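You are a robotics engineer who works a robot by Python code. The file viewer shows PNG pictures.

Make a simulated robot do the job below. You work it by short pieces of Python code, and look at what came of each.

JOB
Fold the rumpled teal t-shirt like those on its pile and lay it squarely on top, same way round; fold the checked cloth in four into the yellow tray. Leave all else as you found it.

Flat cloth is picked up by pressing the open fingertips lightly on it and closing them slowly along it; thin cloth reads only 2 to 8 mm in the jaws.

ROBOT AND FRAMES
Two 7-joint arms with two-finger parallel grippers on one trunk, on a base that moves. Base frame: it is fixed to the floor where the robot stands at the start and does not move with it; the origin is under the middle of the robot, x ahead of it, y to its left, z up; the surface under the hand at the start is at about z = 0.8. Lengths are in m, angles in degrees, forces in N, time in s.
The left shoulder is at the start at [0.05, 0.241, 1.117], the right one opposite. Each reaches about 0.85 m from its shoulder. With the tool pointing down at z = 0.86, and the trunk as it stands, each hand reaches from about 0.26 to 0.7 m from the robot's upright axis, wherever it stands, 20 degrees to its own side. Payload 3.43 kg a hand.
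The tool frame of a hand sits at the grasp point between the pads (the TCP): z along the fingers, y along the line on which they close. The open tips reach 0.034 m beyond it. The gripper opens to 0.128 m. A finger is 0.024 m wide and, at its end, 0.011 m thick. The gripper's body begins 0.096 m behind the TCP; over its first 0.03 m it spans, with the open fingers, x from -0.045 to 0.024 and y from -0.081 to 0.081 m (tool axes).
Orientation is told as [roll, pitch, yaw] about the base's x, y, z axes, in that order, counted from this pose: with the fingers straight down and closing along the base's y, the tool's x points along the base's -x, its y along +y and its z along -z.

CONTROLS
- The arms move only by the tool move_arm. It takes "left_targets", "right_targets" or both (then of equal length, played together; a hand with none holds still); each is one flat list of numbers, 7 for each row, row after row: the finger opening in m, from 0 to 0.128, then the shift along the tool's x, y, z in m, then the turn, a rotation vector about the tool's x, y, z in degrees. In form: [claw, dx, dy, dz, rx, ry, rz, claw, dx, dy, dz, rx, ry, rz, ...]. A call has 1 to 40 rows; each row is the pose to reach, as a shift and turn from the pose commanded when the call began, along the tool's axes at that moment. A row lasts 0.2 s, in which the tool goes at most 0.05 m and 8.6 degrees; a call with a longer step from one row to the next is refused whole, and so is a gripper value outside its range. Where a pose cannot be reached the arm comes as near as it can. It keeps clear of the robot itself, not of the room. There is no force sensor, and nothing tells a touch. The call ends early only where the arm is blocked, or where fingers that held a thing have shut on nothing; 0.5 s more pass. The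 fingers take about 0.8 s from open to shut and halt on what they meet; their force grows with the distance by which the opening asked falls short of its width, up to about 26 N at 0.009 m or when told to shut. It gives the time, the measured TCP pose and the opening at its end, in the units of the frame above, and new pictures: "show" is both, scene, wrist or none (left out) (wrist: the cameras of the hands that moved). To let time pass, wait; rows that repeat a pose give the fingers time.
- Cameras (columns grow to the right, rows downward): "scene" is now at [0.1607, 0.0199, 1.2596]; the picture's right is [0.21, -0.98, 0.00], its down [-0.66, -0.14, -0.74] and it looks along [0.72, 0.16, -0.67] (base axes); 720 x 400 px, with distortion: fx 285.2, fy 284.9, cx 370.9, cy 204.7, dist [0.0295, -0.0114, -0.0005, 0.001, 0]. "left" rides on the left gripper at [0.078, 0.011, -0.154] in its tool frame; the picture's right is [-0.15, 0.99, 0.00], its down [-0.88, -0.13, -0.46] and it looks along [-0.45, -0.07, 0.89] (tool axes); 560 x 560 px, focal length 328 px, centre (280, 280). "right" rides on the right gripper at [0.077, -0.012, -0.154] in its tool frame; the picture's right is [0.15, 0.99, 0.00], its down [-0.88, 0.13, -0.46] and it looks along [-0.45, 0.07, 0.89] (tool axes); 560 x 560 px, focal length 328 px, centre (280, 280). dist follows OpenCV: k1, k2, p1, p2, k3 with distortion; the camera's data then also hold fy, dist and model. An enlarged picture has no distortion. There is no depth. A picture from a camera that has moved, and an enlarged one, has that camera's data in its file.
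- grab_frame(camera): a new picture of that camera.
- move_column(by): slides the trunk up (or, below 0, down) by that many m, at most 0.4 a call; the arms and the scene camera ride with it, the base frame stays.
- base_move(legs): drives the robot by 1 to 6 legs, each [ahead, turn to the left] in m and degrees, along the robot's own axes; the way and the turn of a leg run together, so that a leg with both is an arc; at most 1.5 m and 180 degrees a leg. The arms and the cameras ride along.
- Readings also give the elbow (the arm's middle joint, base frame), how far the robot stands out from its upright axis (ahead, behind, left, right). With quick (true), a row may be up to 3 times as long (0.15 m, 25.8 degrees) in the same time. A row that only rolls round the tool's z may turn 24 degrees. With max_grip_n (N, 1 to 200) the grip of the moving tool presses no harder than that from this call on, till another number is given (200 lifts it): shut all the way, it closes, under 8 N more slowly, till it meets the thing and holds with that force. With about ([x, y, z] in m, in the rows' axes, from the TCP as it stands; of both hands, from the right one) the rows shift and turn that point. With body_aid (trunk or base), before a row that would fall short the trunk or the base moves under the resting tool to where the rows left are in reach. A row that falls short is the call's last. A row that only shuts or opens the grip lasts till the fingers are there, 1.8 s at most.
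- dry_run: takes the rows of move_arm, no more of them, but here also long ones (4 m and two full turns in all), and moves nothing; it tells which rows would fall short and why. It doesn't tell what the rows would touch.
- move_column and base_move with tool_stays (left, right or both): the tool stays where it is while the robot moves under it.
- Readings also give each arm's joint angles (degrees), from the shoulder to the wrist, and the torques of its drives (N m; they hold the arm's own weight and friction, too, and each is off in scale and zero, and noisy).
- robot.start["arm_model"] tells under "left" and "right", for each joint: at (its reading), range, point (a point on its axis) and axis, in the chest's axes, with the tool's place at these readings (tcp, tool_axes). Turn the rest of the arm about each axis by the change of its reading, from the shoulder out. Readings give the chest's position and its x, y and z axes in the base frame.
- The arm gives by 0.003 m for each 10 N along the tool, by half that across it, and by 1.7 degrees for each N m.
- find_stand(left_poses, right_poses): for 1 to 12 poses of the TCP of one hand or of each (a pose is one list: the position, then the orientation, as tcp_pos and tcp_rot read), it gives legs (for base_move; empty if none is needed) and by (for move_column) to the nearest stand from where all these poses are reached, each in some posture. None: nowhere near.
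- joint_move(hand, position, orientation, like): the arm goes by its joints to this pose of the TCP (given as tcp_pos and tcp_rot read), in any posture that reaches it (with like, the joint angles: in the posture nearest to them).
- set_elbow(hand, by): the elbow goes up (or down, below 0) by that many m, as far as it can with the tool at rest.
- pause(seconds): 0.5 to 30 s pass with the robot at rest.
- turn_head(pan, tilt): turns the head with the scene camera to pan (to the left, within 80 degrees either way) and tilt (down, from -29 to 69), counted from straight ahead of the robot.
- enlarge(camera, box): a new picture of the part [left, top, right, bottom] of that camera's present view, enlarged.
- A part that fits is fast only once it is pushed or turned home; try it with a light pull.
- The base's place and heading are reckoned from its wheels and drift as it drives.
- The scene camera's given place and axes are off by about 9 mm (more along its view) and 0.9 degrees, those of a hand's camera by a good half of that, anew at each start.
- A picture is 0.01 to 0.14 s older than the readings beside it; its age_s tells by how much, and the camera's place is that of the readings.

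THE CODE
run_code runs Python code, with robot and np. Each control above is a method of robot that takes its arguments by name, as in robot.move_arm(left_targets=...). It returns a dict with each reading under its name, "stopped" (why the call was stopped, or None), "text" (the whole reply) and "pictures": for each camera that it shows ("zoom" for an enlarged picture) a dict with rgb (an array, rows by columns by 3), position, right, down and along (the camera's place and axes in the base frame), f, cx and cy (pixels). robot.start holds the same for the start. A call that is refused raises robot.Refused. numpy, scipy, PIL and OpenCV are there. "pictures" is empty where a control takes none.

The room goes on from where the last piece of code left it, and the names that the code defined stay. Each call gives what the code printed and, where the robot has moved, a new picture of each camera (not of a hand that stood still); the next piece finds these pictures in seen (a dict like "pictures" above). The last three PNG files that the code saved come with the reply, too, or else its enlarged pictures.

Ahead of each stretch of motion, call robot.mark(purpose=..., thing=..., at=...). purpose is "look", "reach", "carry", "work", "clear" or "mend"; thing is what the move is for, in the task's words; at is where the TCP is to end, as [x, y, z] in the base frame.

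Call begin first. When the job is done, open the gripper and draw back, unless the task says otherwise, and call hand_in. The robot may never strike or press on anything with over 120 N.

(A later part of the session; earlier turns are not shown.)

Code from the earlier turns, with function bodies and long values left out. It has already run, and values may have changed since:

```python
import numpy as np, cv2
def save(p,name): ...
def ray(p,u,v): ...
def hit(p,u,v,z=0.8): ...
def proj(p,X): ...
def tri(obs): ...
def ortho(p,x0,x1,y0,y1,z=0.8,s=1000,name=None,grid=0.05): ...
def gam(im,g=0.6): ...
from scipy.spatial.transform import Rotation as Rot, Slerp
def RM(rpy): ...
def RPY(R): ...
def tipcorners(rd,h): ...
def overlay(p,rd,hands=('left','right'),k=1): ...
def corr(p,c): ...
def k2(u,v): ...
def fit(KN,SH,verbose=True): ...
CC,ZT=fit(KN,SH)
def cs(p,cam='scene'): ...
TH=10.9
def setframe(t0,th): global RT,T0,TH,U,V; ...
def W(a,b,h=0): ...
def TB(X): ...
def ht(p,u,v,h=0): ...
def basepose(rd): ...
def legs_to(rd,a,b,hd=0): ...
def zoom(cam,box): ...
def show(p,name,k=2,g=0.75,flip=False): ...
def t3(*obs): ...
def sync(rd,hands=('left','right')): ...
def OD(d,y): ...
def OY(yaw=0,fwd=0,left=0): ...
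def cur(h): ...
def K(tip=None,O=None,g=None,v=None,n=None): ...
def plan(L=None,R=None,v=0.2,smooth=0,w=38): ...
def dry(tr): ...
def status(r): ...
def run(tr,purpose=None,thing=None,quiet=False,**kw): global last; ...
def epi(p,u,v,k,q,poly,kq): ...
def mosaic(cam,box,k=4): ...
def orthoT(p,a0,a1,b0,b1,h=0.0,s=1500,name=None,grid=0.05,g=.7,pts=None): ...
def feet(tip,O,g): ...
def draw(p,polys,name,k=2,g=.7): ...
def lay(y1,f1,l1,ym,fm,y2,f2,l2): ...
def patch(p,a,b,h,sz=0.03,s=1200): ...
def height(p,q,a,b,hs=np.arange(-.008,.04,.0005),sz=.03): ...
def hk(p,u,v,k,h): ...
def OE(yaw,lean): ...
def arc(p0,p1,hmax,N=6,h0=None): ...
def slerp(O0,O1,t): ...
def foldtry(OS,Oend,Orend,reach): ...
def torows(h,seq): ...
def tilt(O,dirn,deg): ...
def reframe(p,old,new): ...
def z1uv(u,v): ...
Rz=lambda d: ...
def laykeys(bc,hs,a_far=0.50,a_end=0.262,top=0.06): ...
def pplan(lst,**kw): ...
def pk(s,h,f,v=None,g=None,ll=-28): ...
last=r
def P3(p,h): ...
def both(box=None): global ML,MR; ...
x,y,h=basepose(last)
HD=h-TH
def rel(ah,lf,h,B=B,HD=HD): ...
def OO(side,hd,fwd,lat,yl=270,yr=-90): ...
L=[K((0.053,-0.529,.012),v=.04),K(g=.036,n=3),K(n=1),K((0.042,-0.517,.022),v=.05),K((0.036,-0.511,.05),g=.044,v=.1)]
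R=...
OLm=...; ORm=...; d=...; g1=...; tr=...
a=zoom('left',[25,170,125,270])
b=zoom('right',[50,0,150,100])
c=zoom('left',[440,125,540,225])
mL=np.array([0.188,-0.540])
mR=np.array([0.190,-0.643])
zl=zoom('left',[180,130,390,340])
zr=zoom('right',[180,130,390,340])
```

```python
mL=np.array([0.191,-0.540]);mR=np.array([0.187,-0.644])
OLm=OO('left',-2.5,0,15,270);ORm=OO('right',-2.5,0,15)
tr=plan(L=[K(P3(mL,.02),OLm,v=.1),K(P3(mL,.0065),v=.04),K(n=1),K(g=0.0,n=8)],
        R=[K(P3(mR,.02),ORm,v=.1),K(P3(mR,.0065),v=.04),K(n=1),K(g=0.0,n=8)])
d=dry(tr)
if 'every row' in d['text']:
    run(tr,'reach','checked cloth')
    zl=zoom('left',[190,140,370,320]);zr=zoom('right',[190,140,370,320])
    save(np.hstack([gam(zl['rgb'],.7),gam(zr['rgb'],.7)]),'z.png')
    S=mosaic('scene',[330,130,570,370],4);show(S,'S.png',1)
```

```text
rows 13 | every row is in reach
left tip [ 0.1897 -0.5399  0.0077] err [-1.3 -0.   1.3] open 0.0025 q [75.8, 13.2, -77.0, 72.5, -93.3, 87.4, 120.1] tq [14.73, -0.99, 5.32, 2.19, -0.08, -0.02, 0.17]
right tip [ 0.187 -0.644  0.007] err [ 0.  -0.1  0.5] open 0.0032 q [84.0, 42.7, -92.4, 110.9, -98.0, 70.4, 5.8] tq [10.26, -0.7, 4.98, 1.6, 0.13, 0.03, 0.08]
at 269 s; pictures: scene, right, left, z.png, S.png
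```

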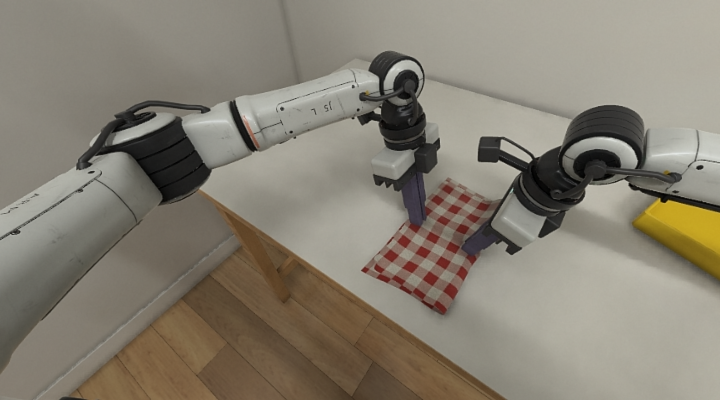

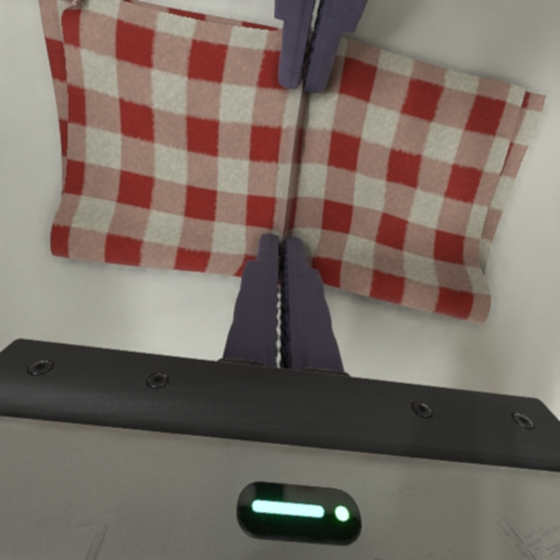

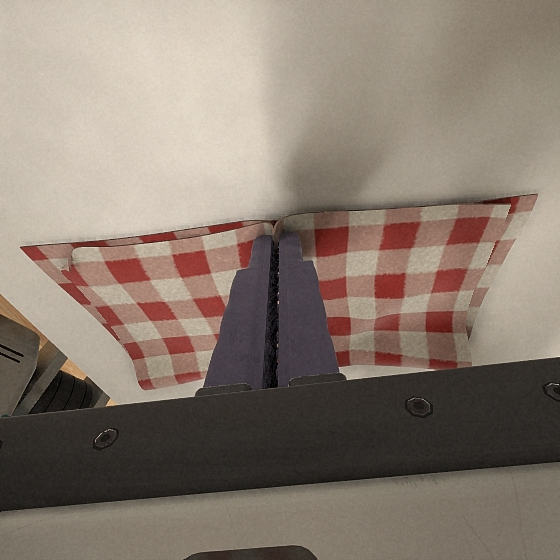

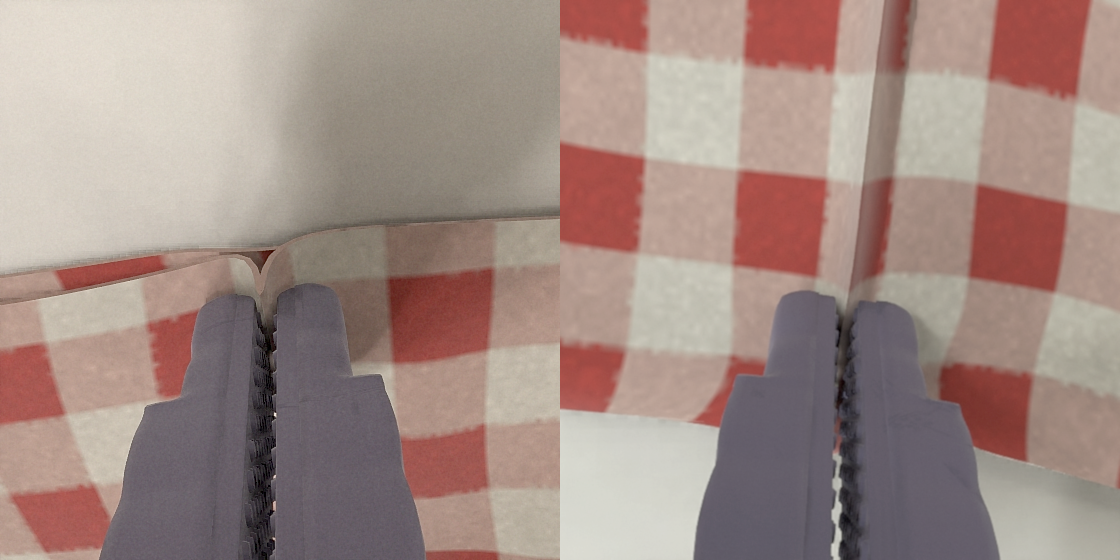

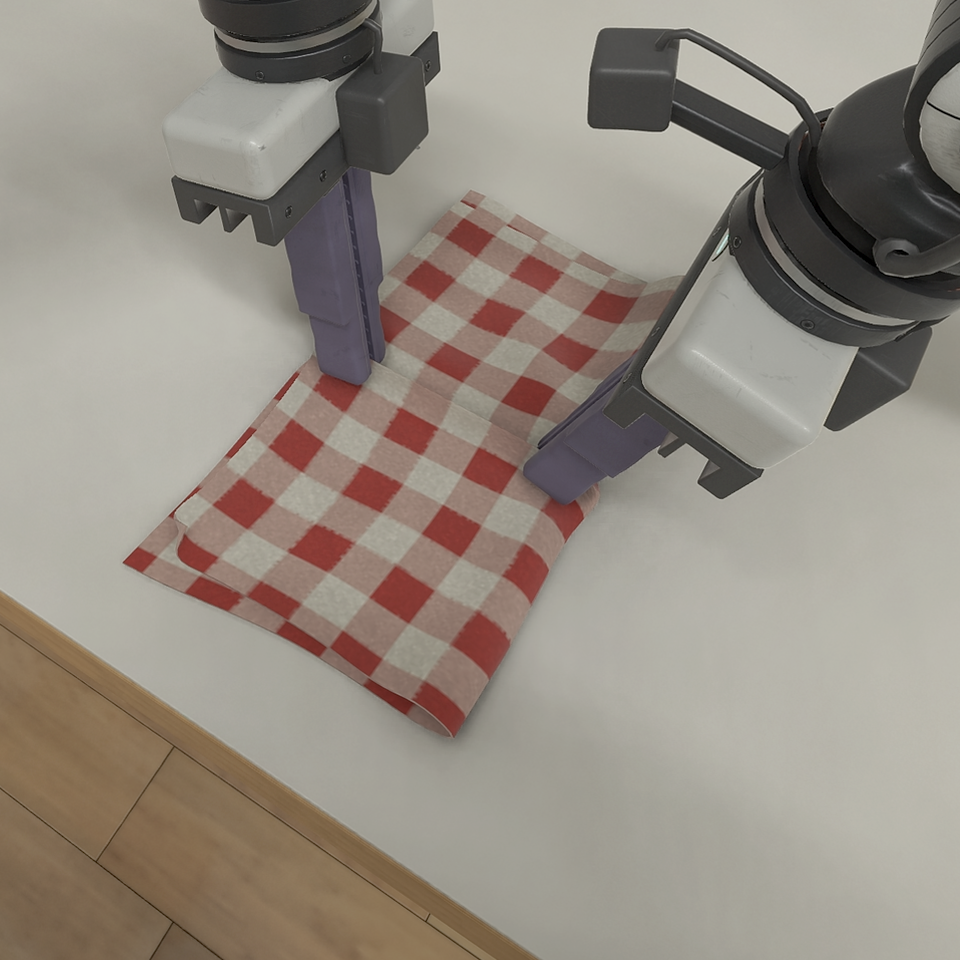

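```python
ML=mosaic('left',[10,170,550,400],3);show(ML,'z0.png',1)
MR=cs(robot.grab_frame(camera='right')['pictures']['right'],'right')
save(np.hstack([orthoT(p,0,0.38,-0.72,-0.47,0.004,2000,None,0.05) for p in(S,ML,MR)]),'o.png')
z=zoom('left',[230,190,324,284]);show(z,'z.png',2)
```

```text
at 269 s; pictures: z0.png, o.png, z.png
```

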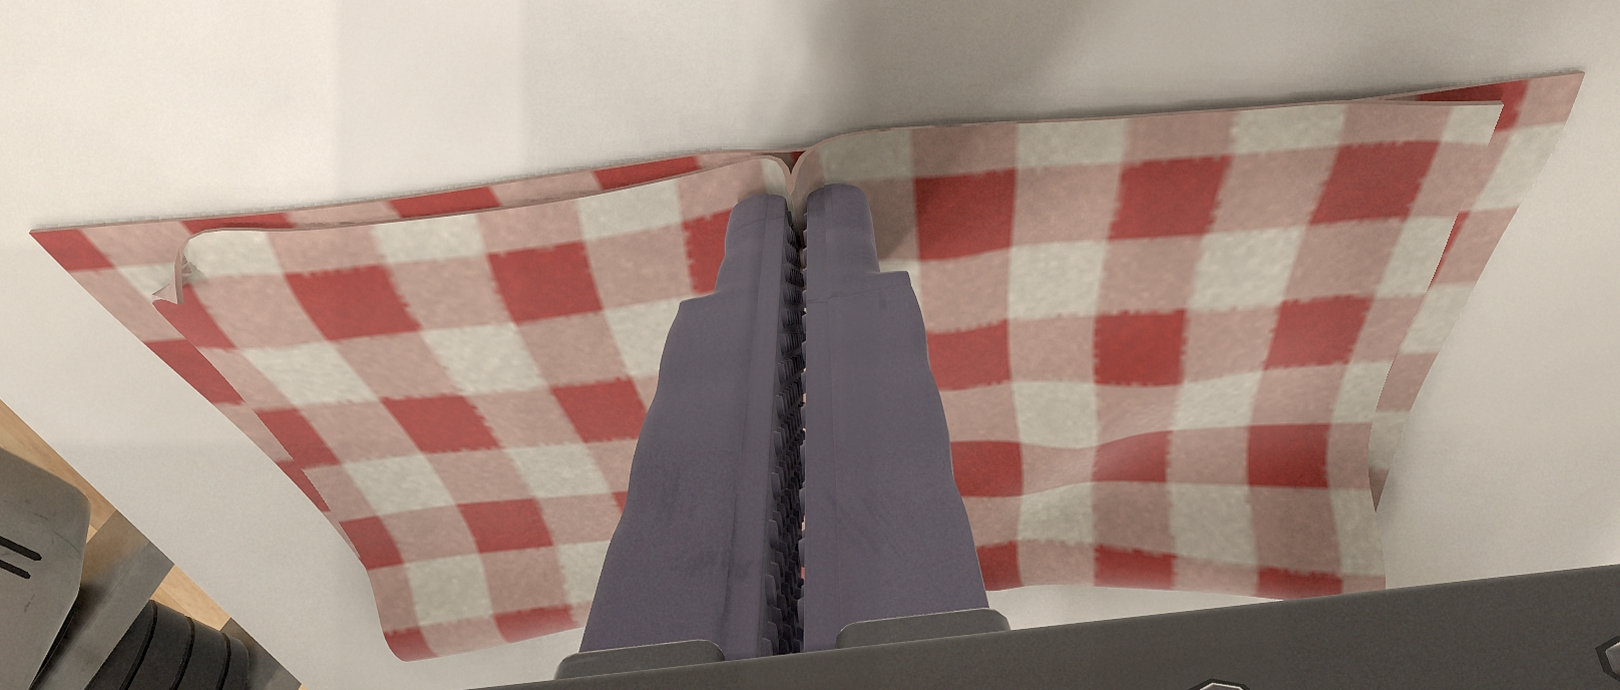

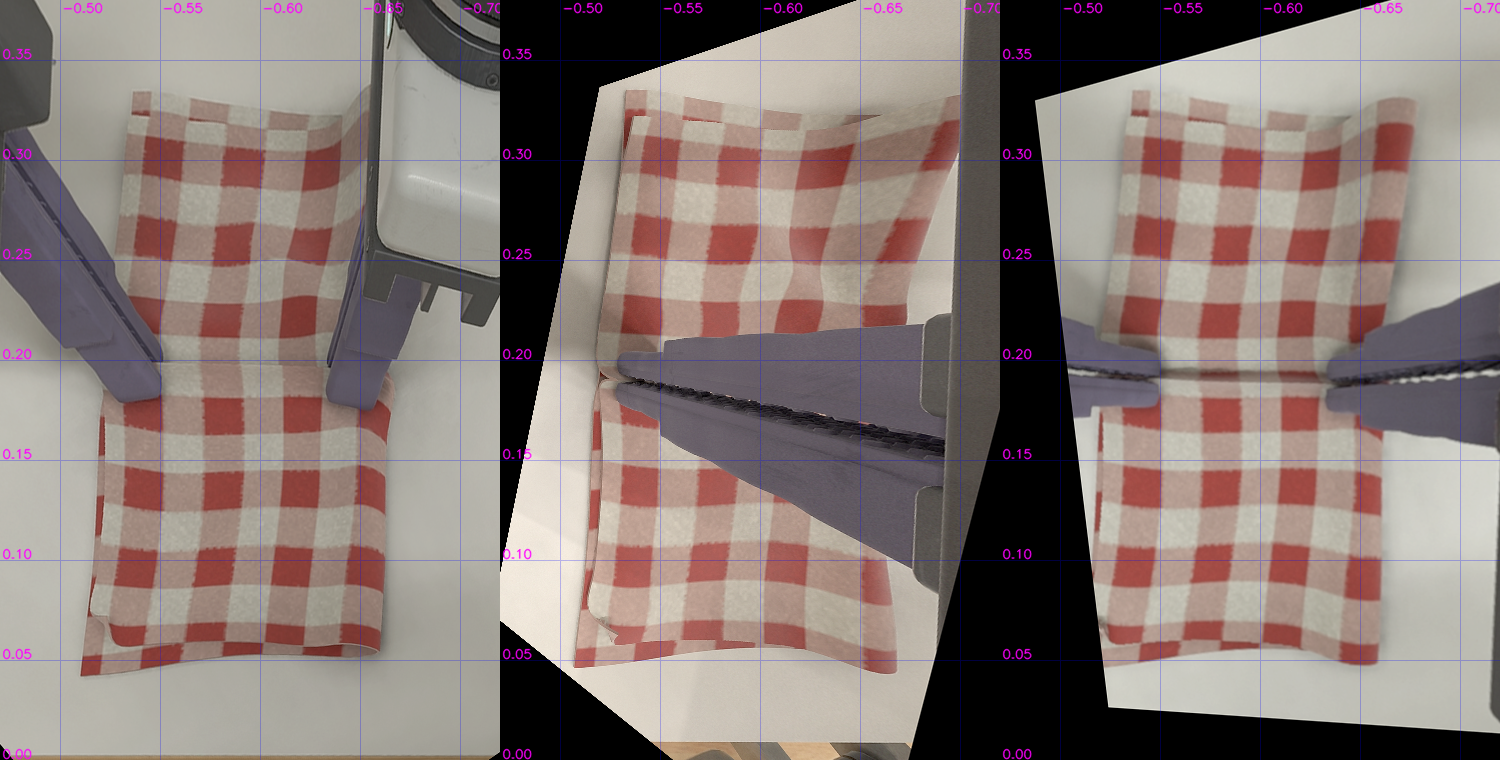

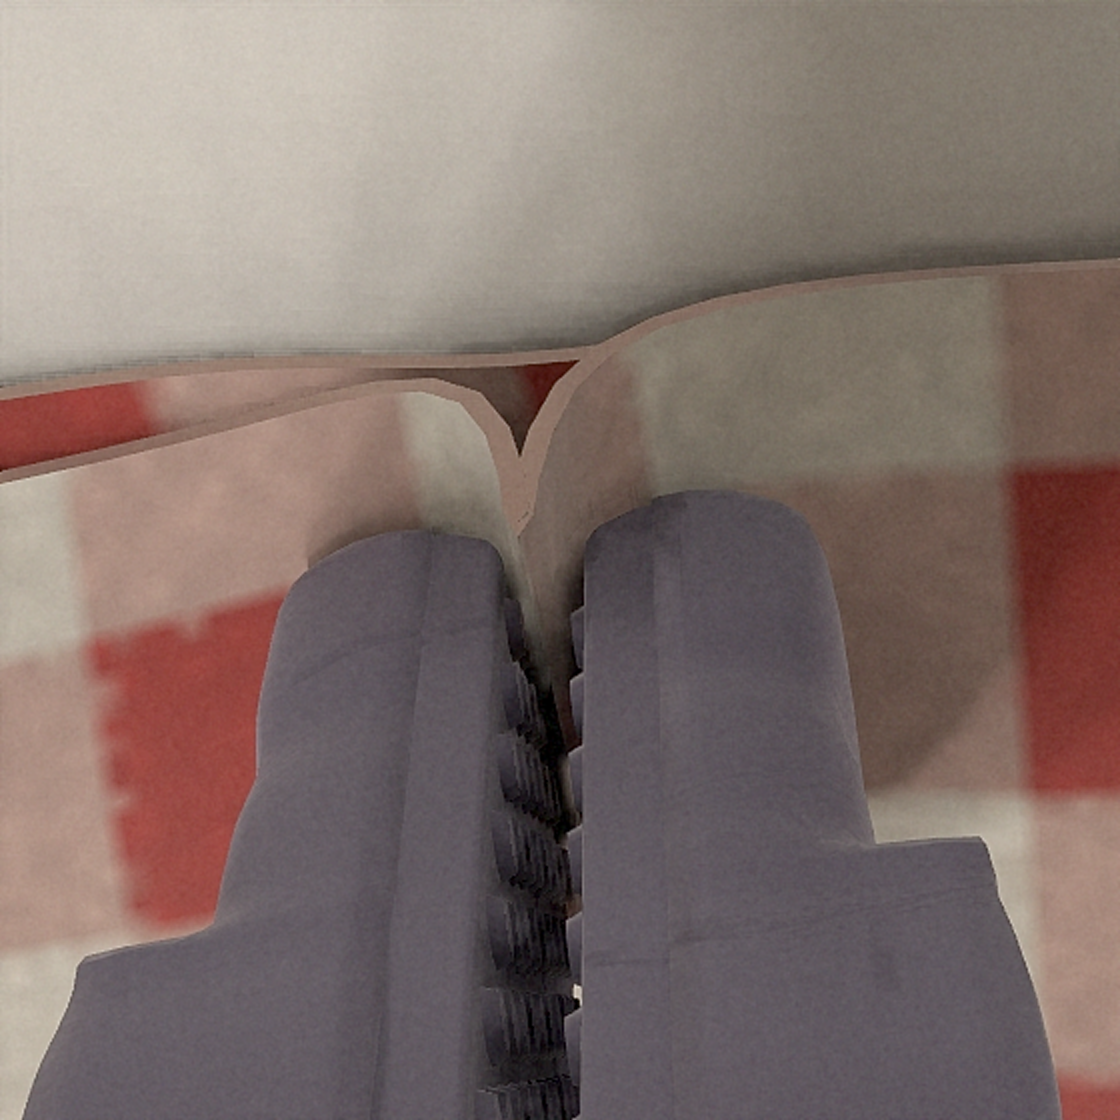

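```python
tr=plan(L=[K(g=0.046,n=6),K(n=2),K(P3(mL+[-.01,0],.04),v=.1)],R=[K(g=0.046,n=6),K(n=2),K(P3(mR+[-.01,0],.04),v=.1)])
run(tr,'mend','checked cloth')
def three(a0=0,a1=.38,b0=-.72,b1=-.47,h=.006,box=[330,130,570,370]):
    global S,ML,MR
    S=mosaic('scene',box,4);show(S,'S.png',1)
    ML=cs(robot.grab_frame(camera='left')['pictures']['left'],'left');MR=cs(robot.grab_frame(camera='right')['pictures']['right'],'right')
    save(np.hstack([orthoT(p,a0,a1,b0,b1,h,2000,None,0.05) for p in(S,ML,MR)]),'o.png')
three()
```

```text
left tip [ 0.1807 -0.5396  0.0399] err [-0.3  0.3 -0.1] open 0.0462 q [78.2, 14.8, -75.4, 76.3, -91.3, 90.3, 123.0] tq [15.45, -1.42, 6.69, 2.21, 0.27, -0.02, 0.1]
right tip [ 0.1769 -0.6446  0.0403] err [ 0.1 -0.6  0.3] open 0.0458 q [87.0, 43.0, -90.0, 113.4, -94.6, 74.1, 7.7] tq [11.2, -1.7, 6.25, 1.08, 0.09, -0.27, 0.05]
at 278 s; pictures: scene, right, left, S.png, o.png
```

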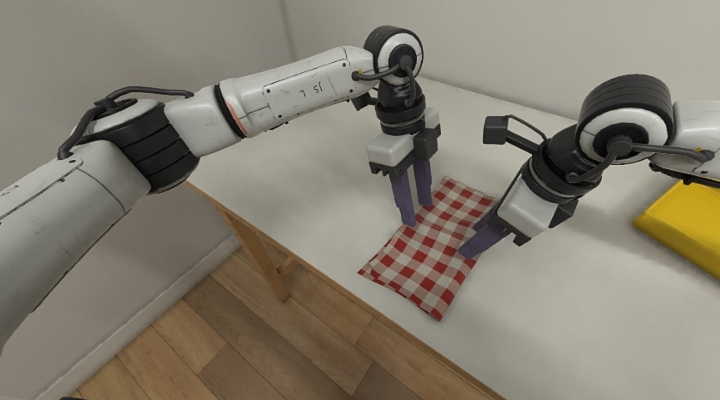

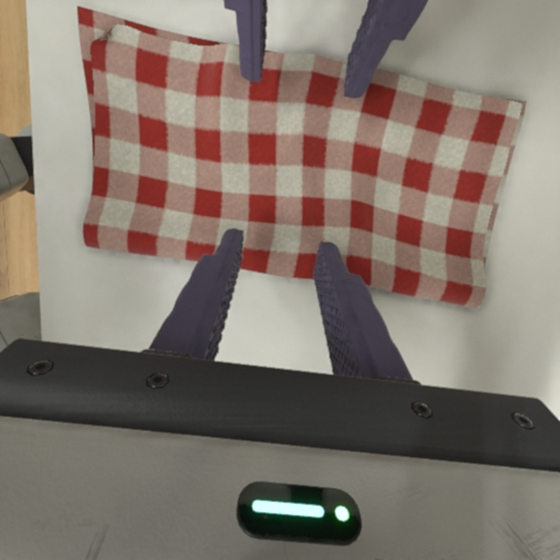

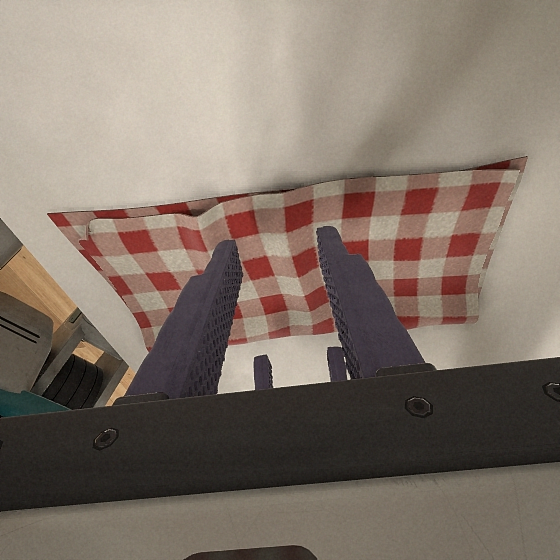

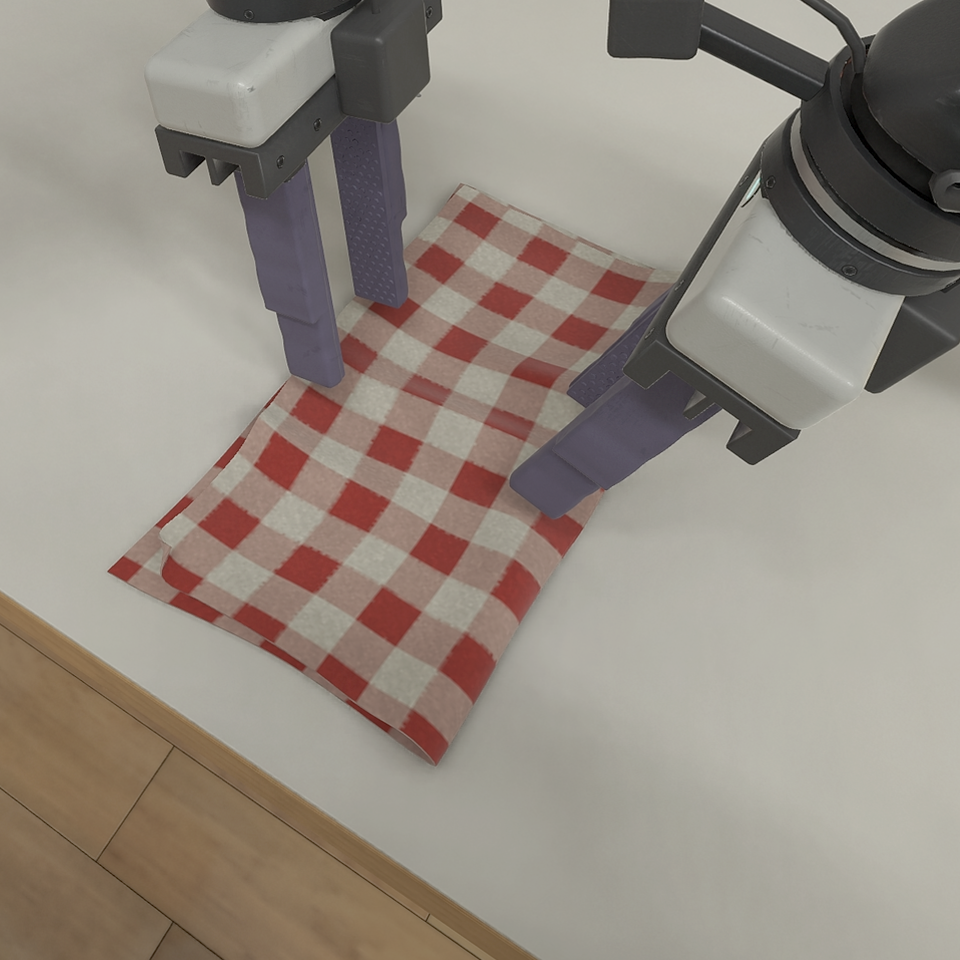

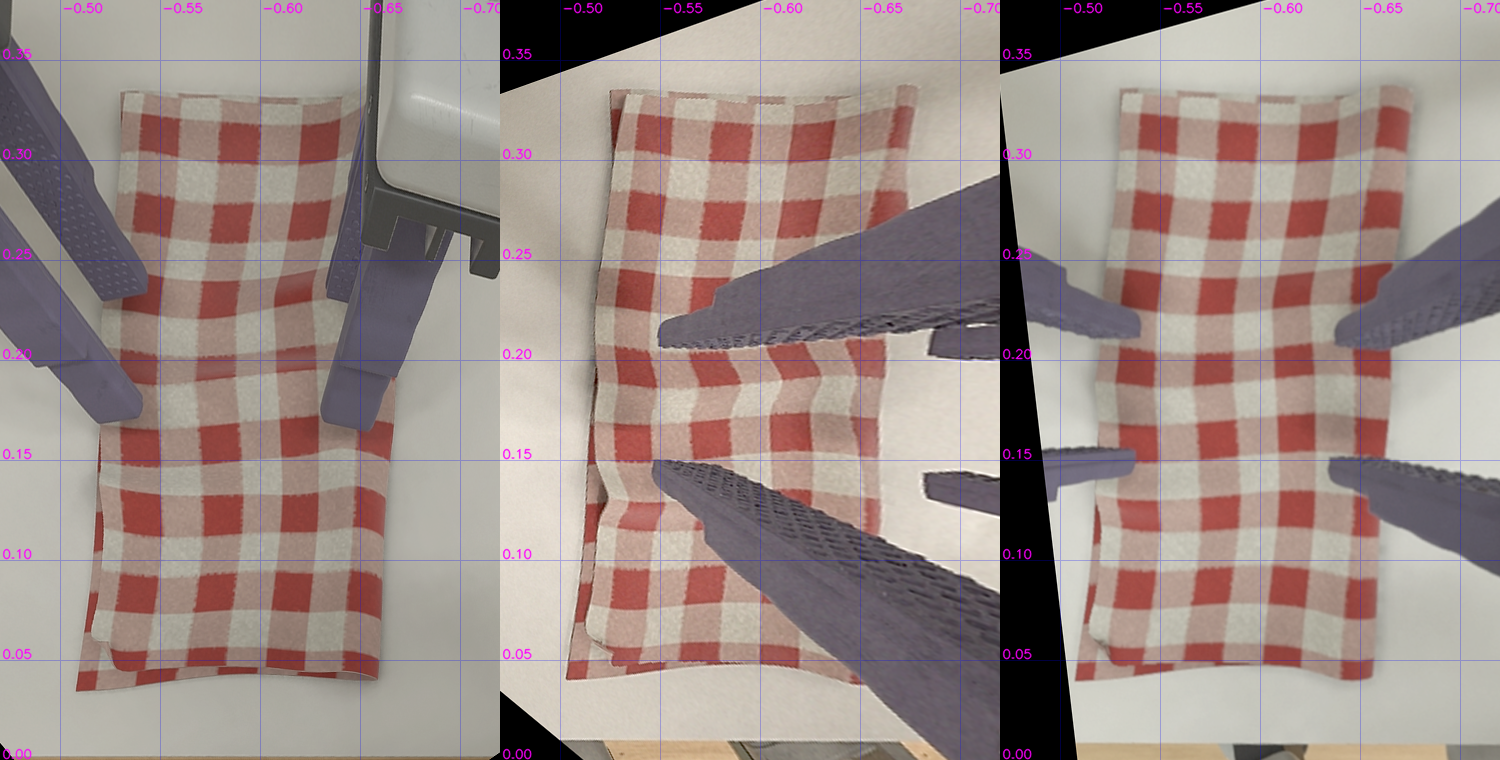

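```python
x,y,h=basepose(last);B=TB([x,y,ZT])[:2];HD=h-TH
# dry run of the later poses, seen from the turned stand
def asif(p,O,dh):
    Rr=Rot.from_euler('z',-dh,degrees=True).as_matrix();b=np.array([B[0],B[1],0]);return b+Rr@(np.array(p,float)-b),Rr@O
OLs=OO('left',-2,-3,15,270);ORs=OO('right',-2,-3,15)
for dh in(-16,-19):
    L=[K(*asif((0.32,-0.553,.05),OLs,dh)),K(*asif((0.32,-0.553,.005),OLs,dh))]
    R=[K(*asif((0.32,-0.652,.05),ORs,dh)),K(*asif((0.32,-0.652,.005),ORs,dh))]
    print(dh);d=dry(plan(L,R))
# hanging carry and the fold in the tray, robot-relative
seq=[(.52,.15,10),(.55,.33,40),(.70,.33,50),(.72,.27,50),(.78,.2,52),(.845,.14,55),(.82,.11,46),(.77,.07,34),(.735,.02,22)]
L=[K(rel(a,.05,hh),OO('left',HD,f,15)) for a,hh,f in seq];R=[K(rel(a,-.05,hh),OO('right',HD,f,15)) for a,hh,f in seq]
d=dry(plan(L,R))
```

```text
-16
rows 7 | every row is in reach
-19
rows 7 | every row is in reach
rows 27 | every row is in reach
at 278 s; pictures: scene
```

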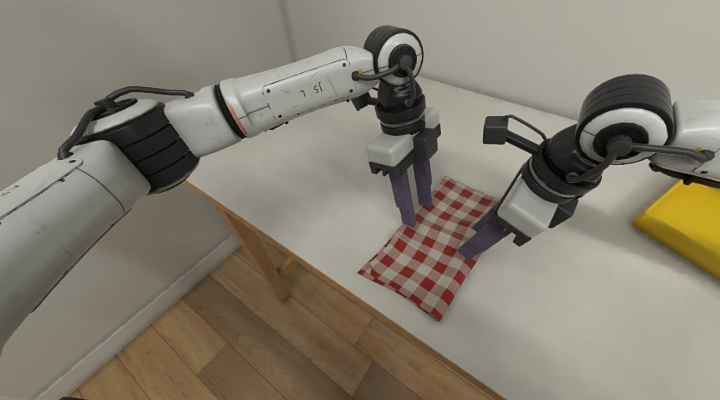

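```python
robot.mark(purpose='reach',thing='checked cloth',at=[round(float(v),4) for v in W(0.315,-0.65,0.075)])
r=robot.base_move(legs=[[0,-18.5]],tool_stays='both');last=r;print(r['stopped'],basepose(r));status(r);sync(r)
g2=0.040
tr=plan([K((0.315,-0.553,.042),OLs,g2)],[K((0.315,-0.65,.045),ORs,g2)],v=.16)
d=dry(tr)
if 'every row' in d['text'] and not r['stopped']:
    run(tr,'reach','checked cloth')
    three(box=[240,130,480,370])
```

```text
None [ 0.3226 -0.2978 16.    ]
left tip [ 0.1806 -0.539   0.0401] err [-0.4  1.   0.1] open 0.0462 q [73.8, 43.8, -71.0, 99.2, -89.6, 88.8, 134.6] tq [12.93, -0.03, 6.59, 2.17, 0.16, -0.1, 0.07]
right tip [ 0.1766 -0.6433  0.0401] err [-0.4  0.7  0.1] open 0.0458 q [87.7, 16.7, -90.0, 93.8, -90.9, 74.5, -4.3] tq [12.88, -1.33, 6.07, 1.56, -0.04, -0.27, 0.16]
rows 5 | every row is in reach
left tip [ 0.3147 -0.5529  0.0424] err [-0.4  0.2  0.3] open 0.0401 q [81.7, 17.8, -72.9, 48.9, -90.3, 92.7, 112.4] tq [16.8, -0.23, 4.55, 2.84, 0.12, -0.12, 0.17]
right tip [ 0.3146 -0.65    0.0448] err [-0.1 -0.  -0.2] open 0.0399 q [87.2, 3.4, -86.0, 47.2, -82.7, 81.2, -38.7] tq [16.32, -0.94, 4.34, 1.4, 0.18, -0.19, 0.13]
at 283 s; pictures: scene, right, left, S.png, o.png
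```

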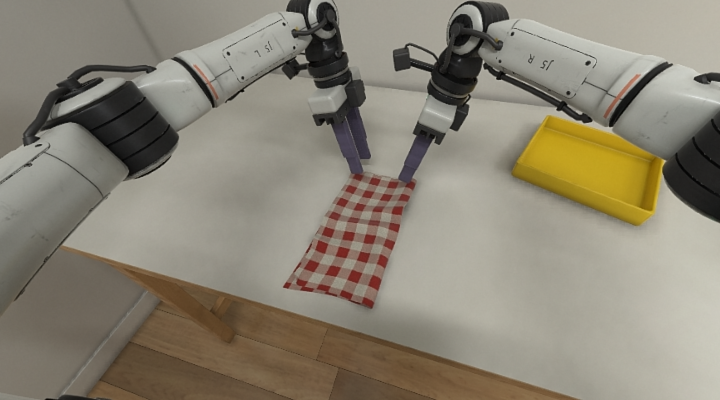

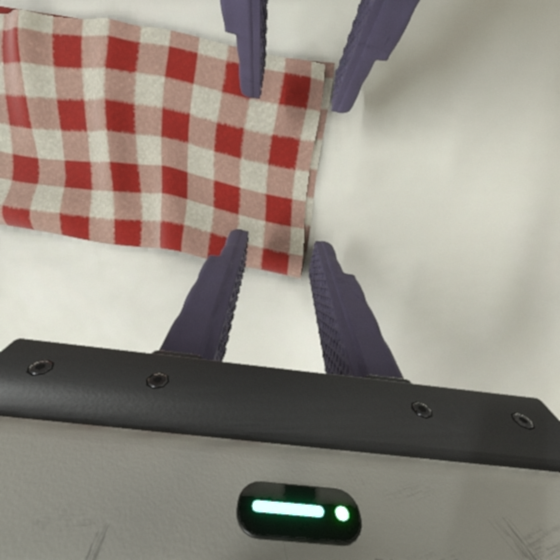

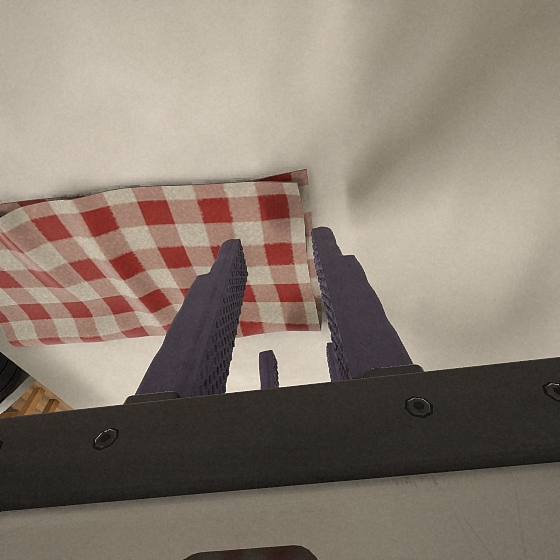

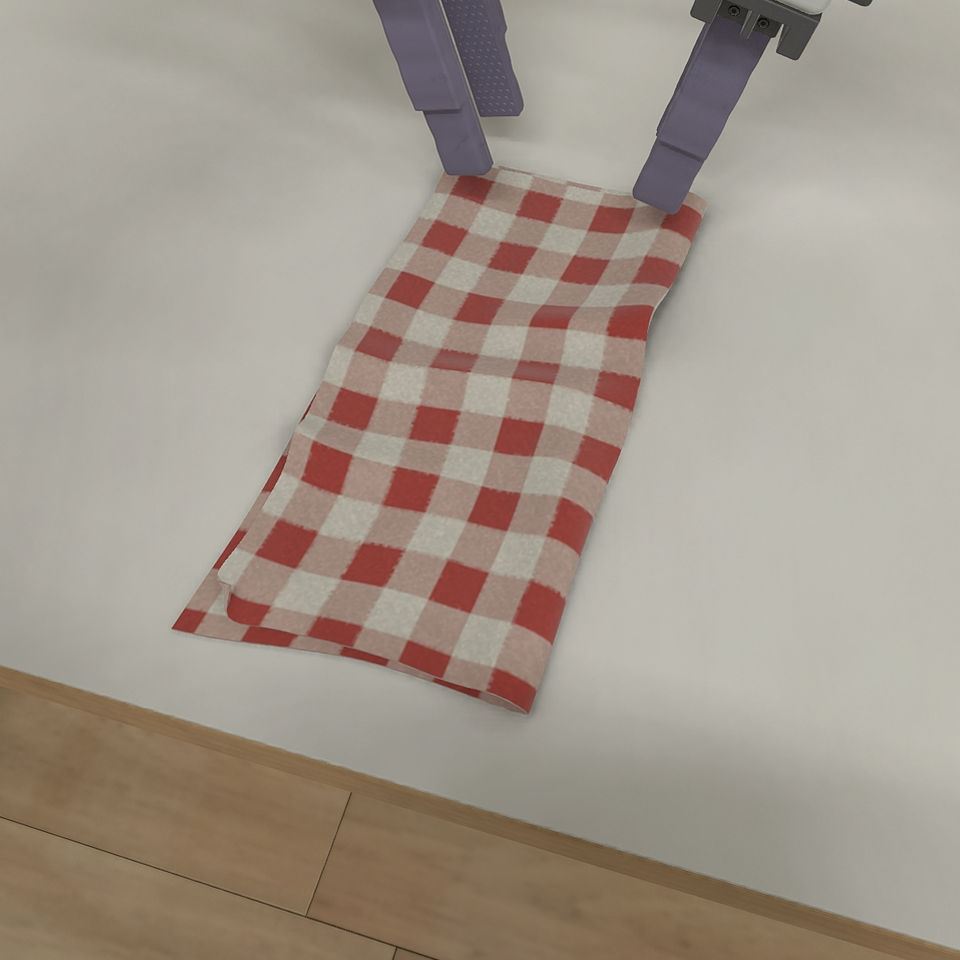

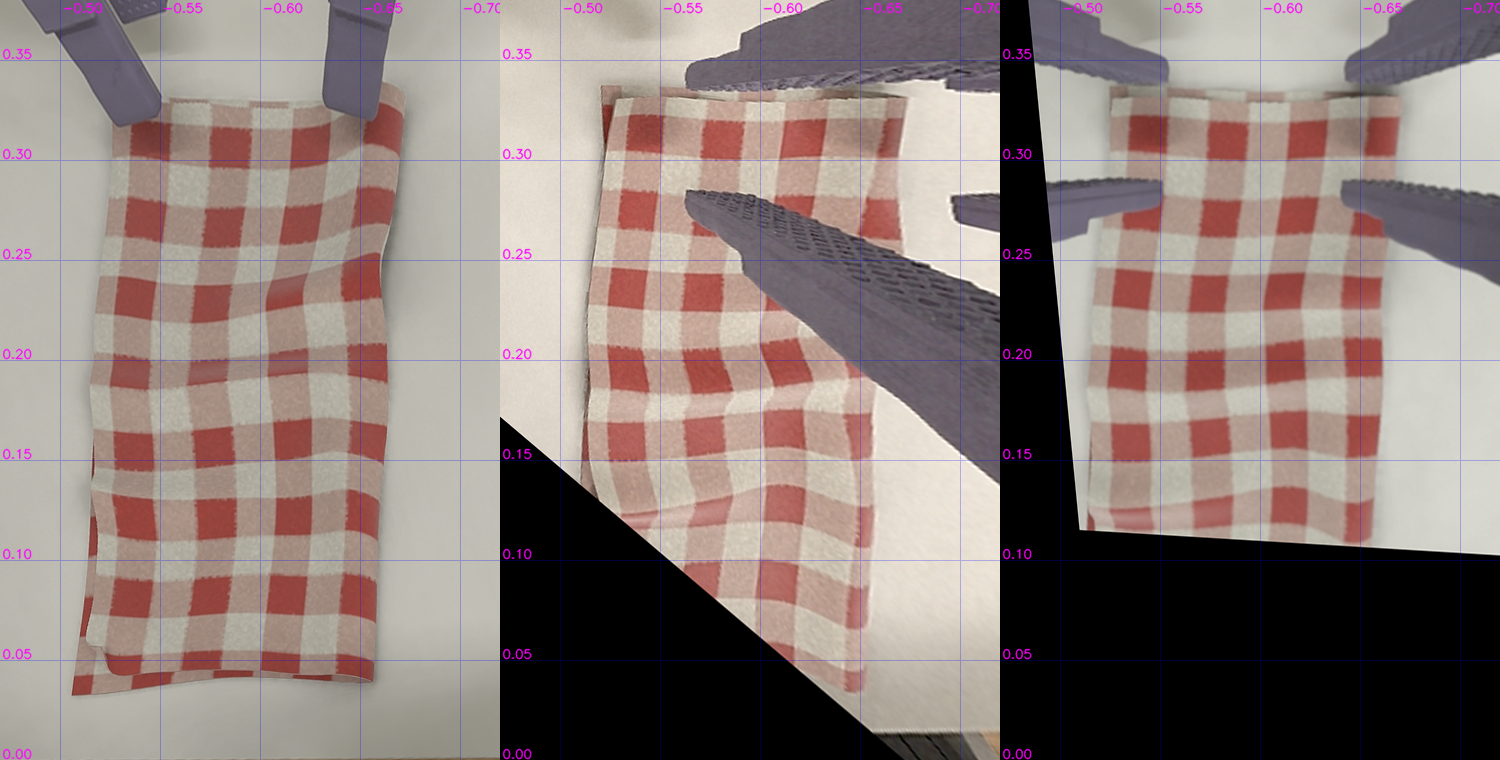

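```python
OLs=OO('left',-1,-4.5,14,270);ORs=OO('right',-1,-4.5,14)
sL=np.array([0.320,-0.546]);sR=np.array([0.319,-0.648])
zl=zoom('left',[210,130,370,290]);zr=zoom('right',[200,150,360,310])
save(np.hstack([draw(zl,feet(P3(sL,.005),OLs,g2),None,1),draw(zr,feet(P3(sR,.005),ORs,g2),None,1)]),'z.png')
ST=mosaic('scene',[490,95,690,245],5);show(ST,'S.png',1)
orthoT(ST,0.28,0.68,-1.25,-0.8,0.038,2000,'o.png')
```

```text
at 283 s; pictures: z.png, S.png, o.png
```

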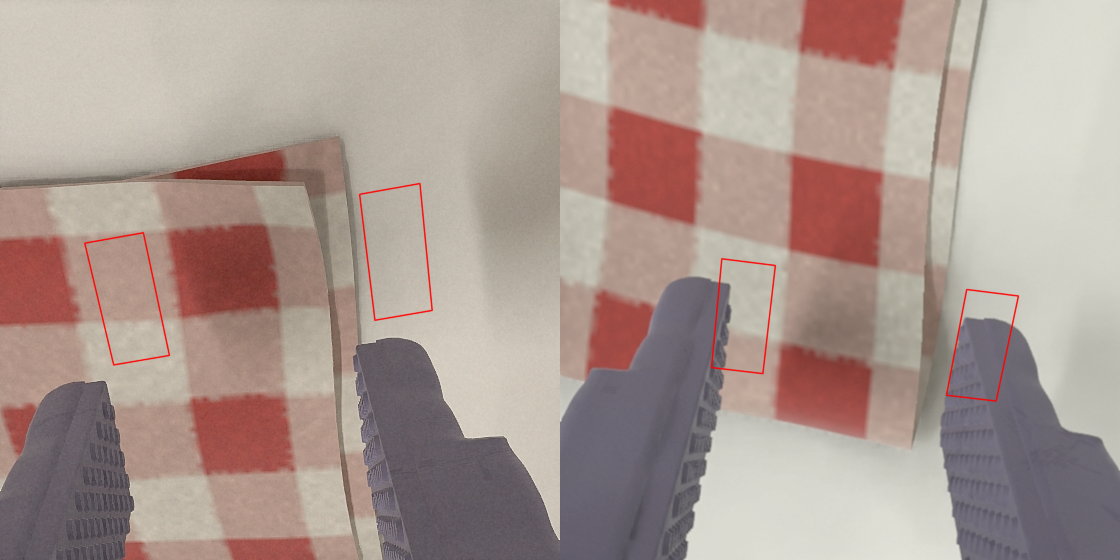

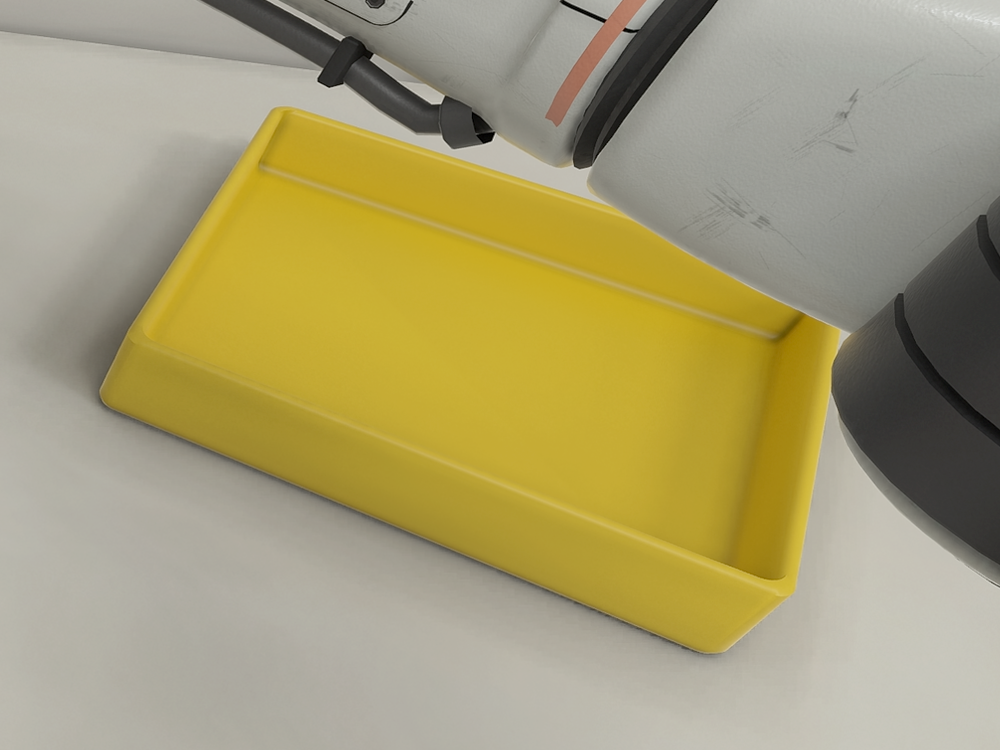

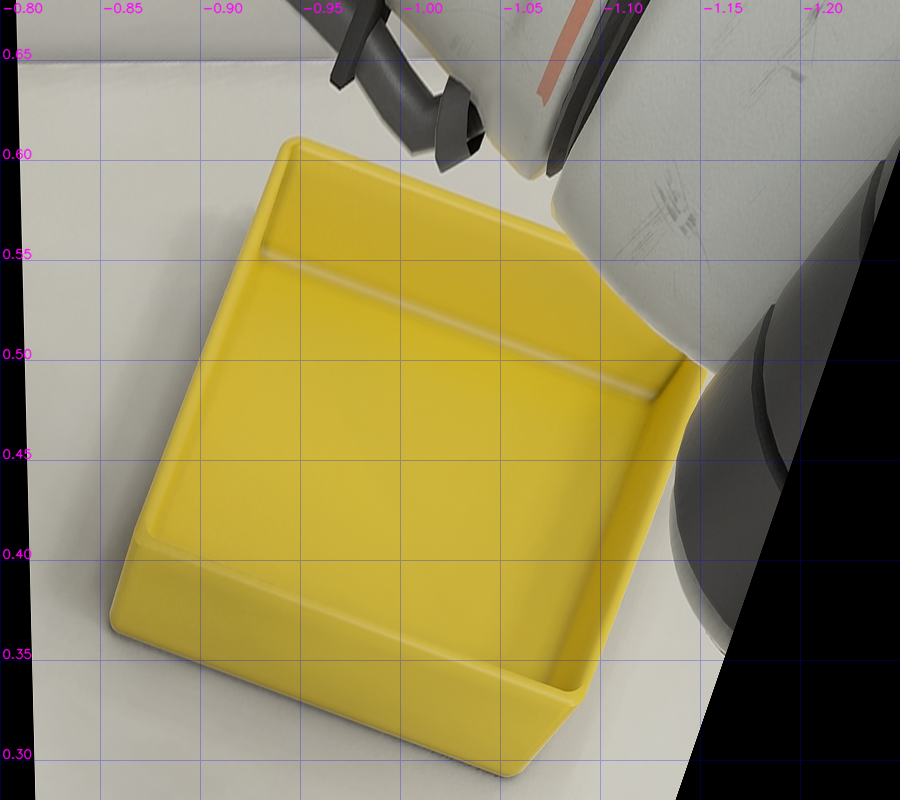

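```python
sL=np.array([0.321,-0.546]);sR=np.array([0.3195,-0.648])
tr=plan(L=[K(P3(sL,.018),OLs,v=.1),K(P3(sL,.0035),v=.04),K(n=1),K(P3(sL+[-.011,0],.0035),g=0.0,n=7)],
        R=[K(P3(sR,.018),ORs,v=.1),K(P3(sR,.0035),v=.04),K(n=1),K(P3(sR+[-.011,0],.0035),g=0.0,n=7)])
d=dry(tr)
if 'every row' in d['text']:
    run(tr,'reach','checked cloth')
    zl=zoom('left',[210,160,340,290]);zr=zoom('right',[210,160,340,290])
    save(np.hstack([gam(zl['rgb'],.7),gam(zr['rgb'],.7)]),'z.png')
    S=mosaic('scene',[260,130,460,330],5);show(S,'S.png',1)
```

```text
rows 12 | every row is in reach
left tip [ 0.3105 -0.5471  0.0069] err [ 0.4 -1.   3.4] open 0.0076 q [78.9, 17.5, -74.3, 47.5, -91.4, 90.5, 112.1] tq [13.74, 0.66, 3.11, 2.26, -0.23, 0.34, 0.14]
right tip [ 0.3091 -0.6473  0.0069] err [0.5 0.5 3.3] open 0.0032 q [83.8, 1.5, -87.4, 44.3, -83.5, 79.3, -41.1] tq [13.13, -1.25, 2.86, 2.01, 0.12, 0.56, 0.12]
at 286 s; pictures: scene, right, left, z.png, S.png
```

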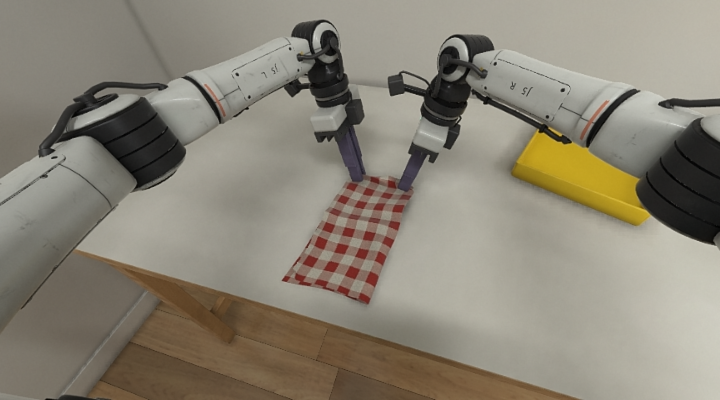

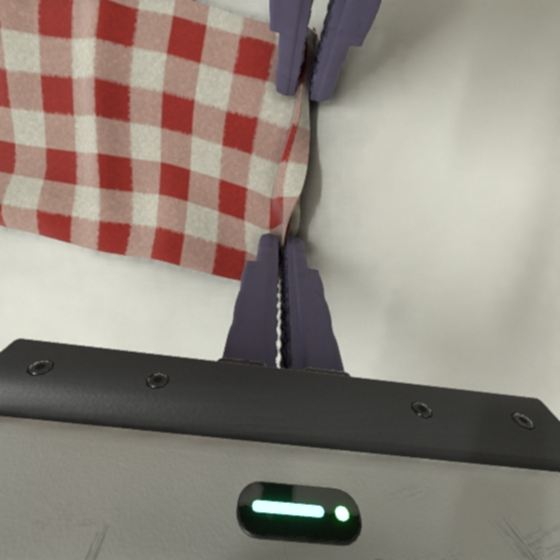

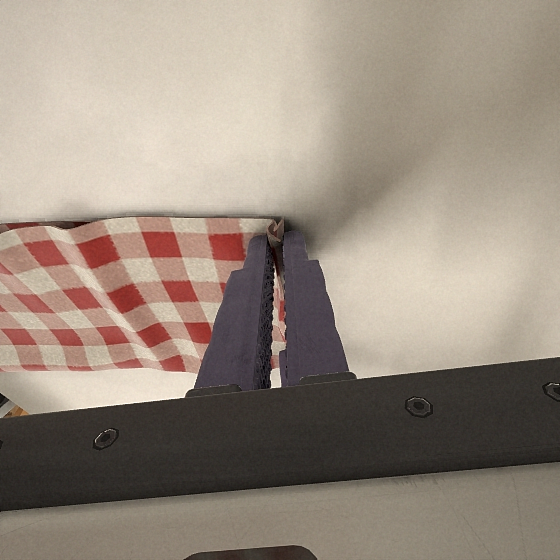

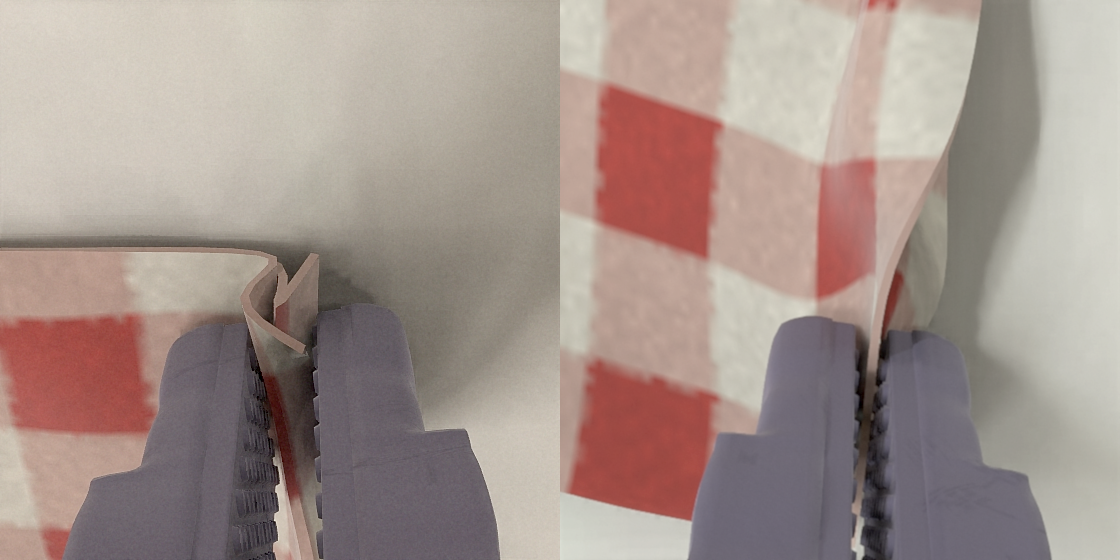

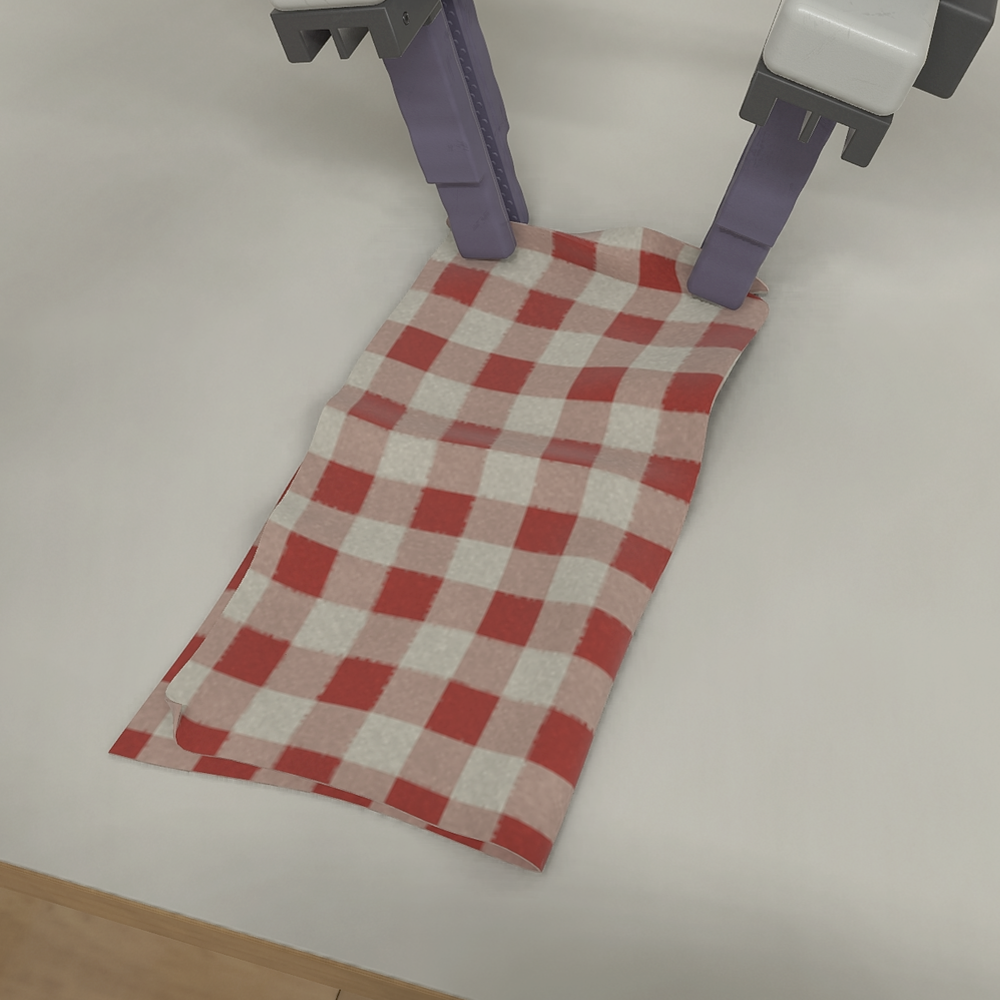

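```python
tr=plan([K((0.309,-0.546,.02),v=.06),K((0.305,-0.548,.06),OO('left',0,2,14,270),v=.1)],[K((0.3075,-0.648,.02),v=.06),K((0.304,-0.650,.06),OO('right',0,2,14),v=.1)])
run(tr,'carry','checked cloth')
zl=zoom('left',[190,140,370,320]);zr=zoom('right',[190,140,370,320])
save(np.hstack([gam(zl['rgb'],.7),gam(zr['rgb'],.7)]),'z.png')
S=mosaic('scene',[260,110,460,310],5);show(S,'S.png',1)
```

```text
left tip [ 0.3052 -0.5477  0.0605] err [0.  0.3 0.4] open 0.0073 q [81.4, 25.6, -72.5, 65.1, -92.1, 89.9, 121.7] tq [16.5, -0.3, 5.95, 1.56, -0.04, 0.09, 0.08]
right tip [ 0.3038 -0.6494  0.0595] err [-0.3  0.6 -0.5] open 0.0032 q [89.2, 7.8, -87.4, 60.4, -86.3, 78.8, -32.1] tq [15.29, 0.01, 5.65, 1.21, 0.05, 0.12, 0.16]
at 287 s; pictures: scene, right, left, z.png, S.png
```

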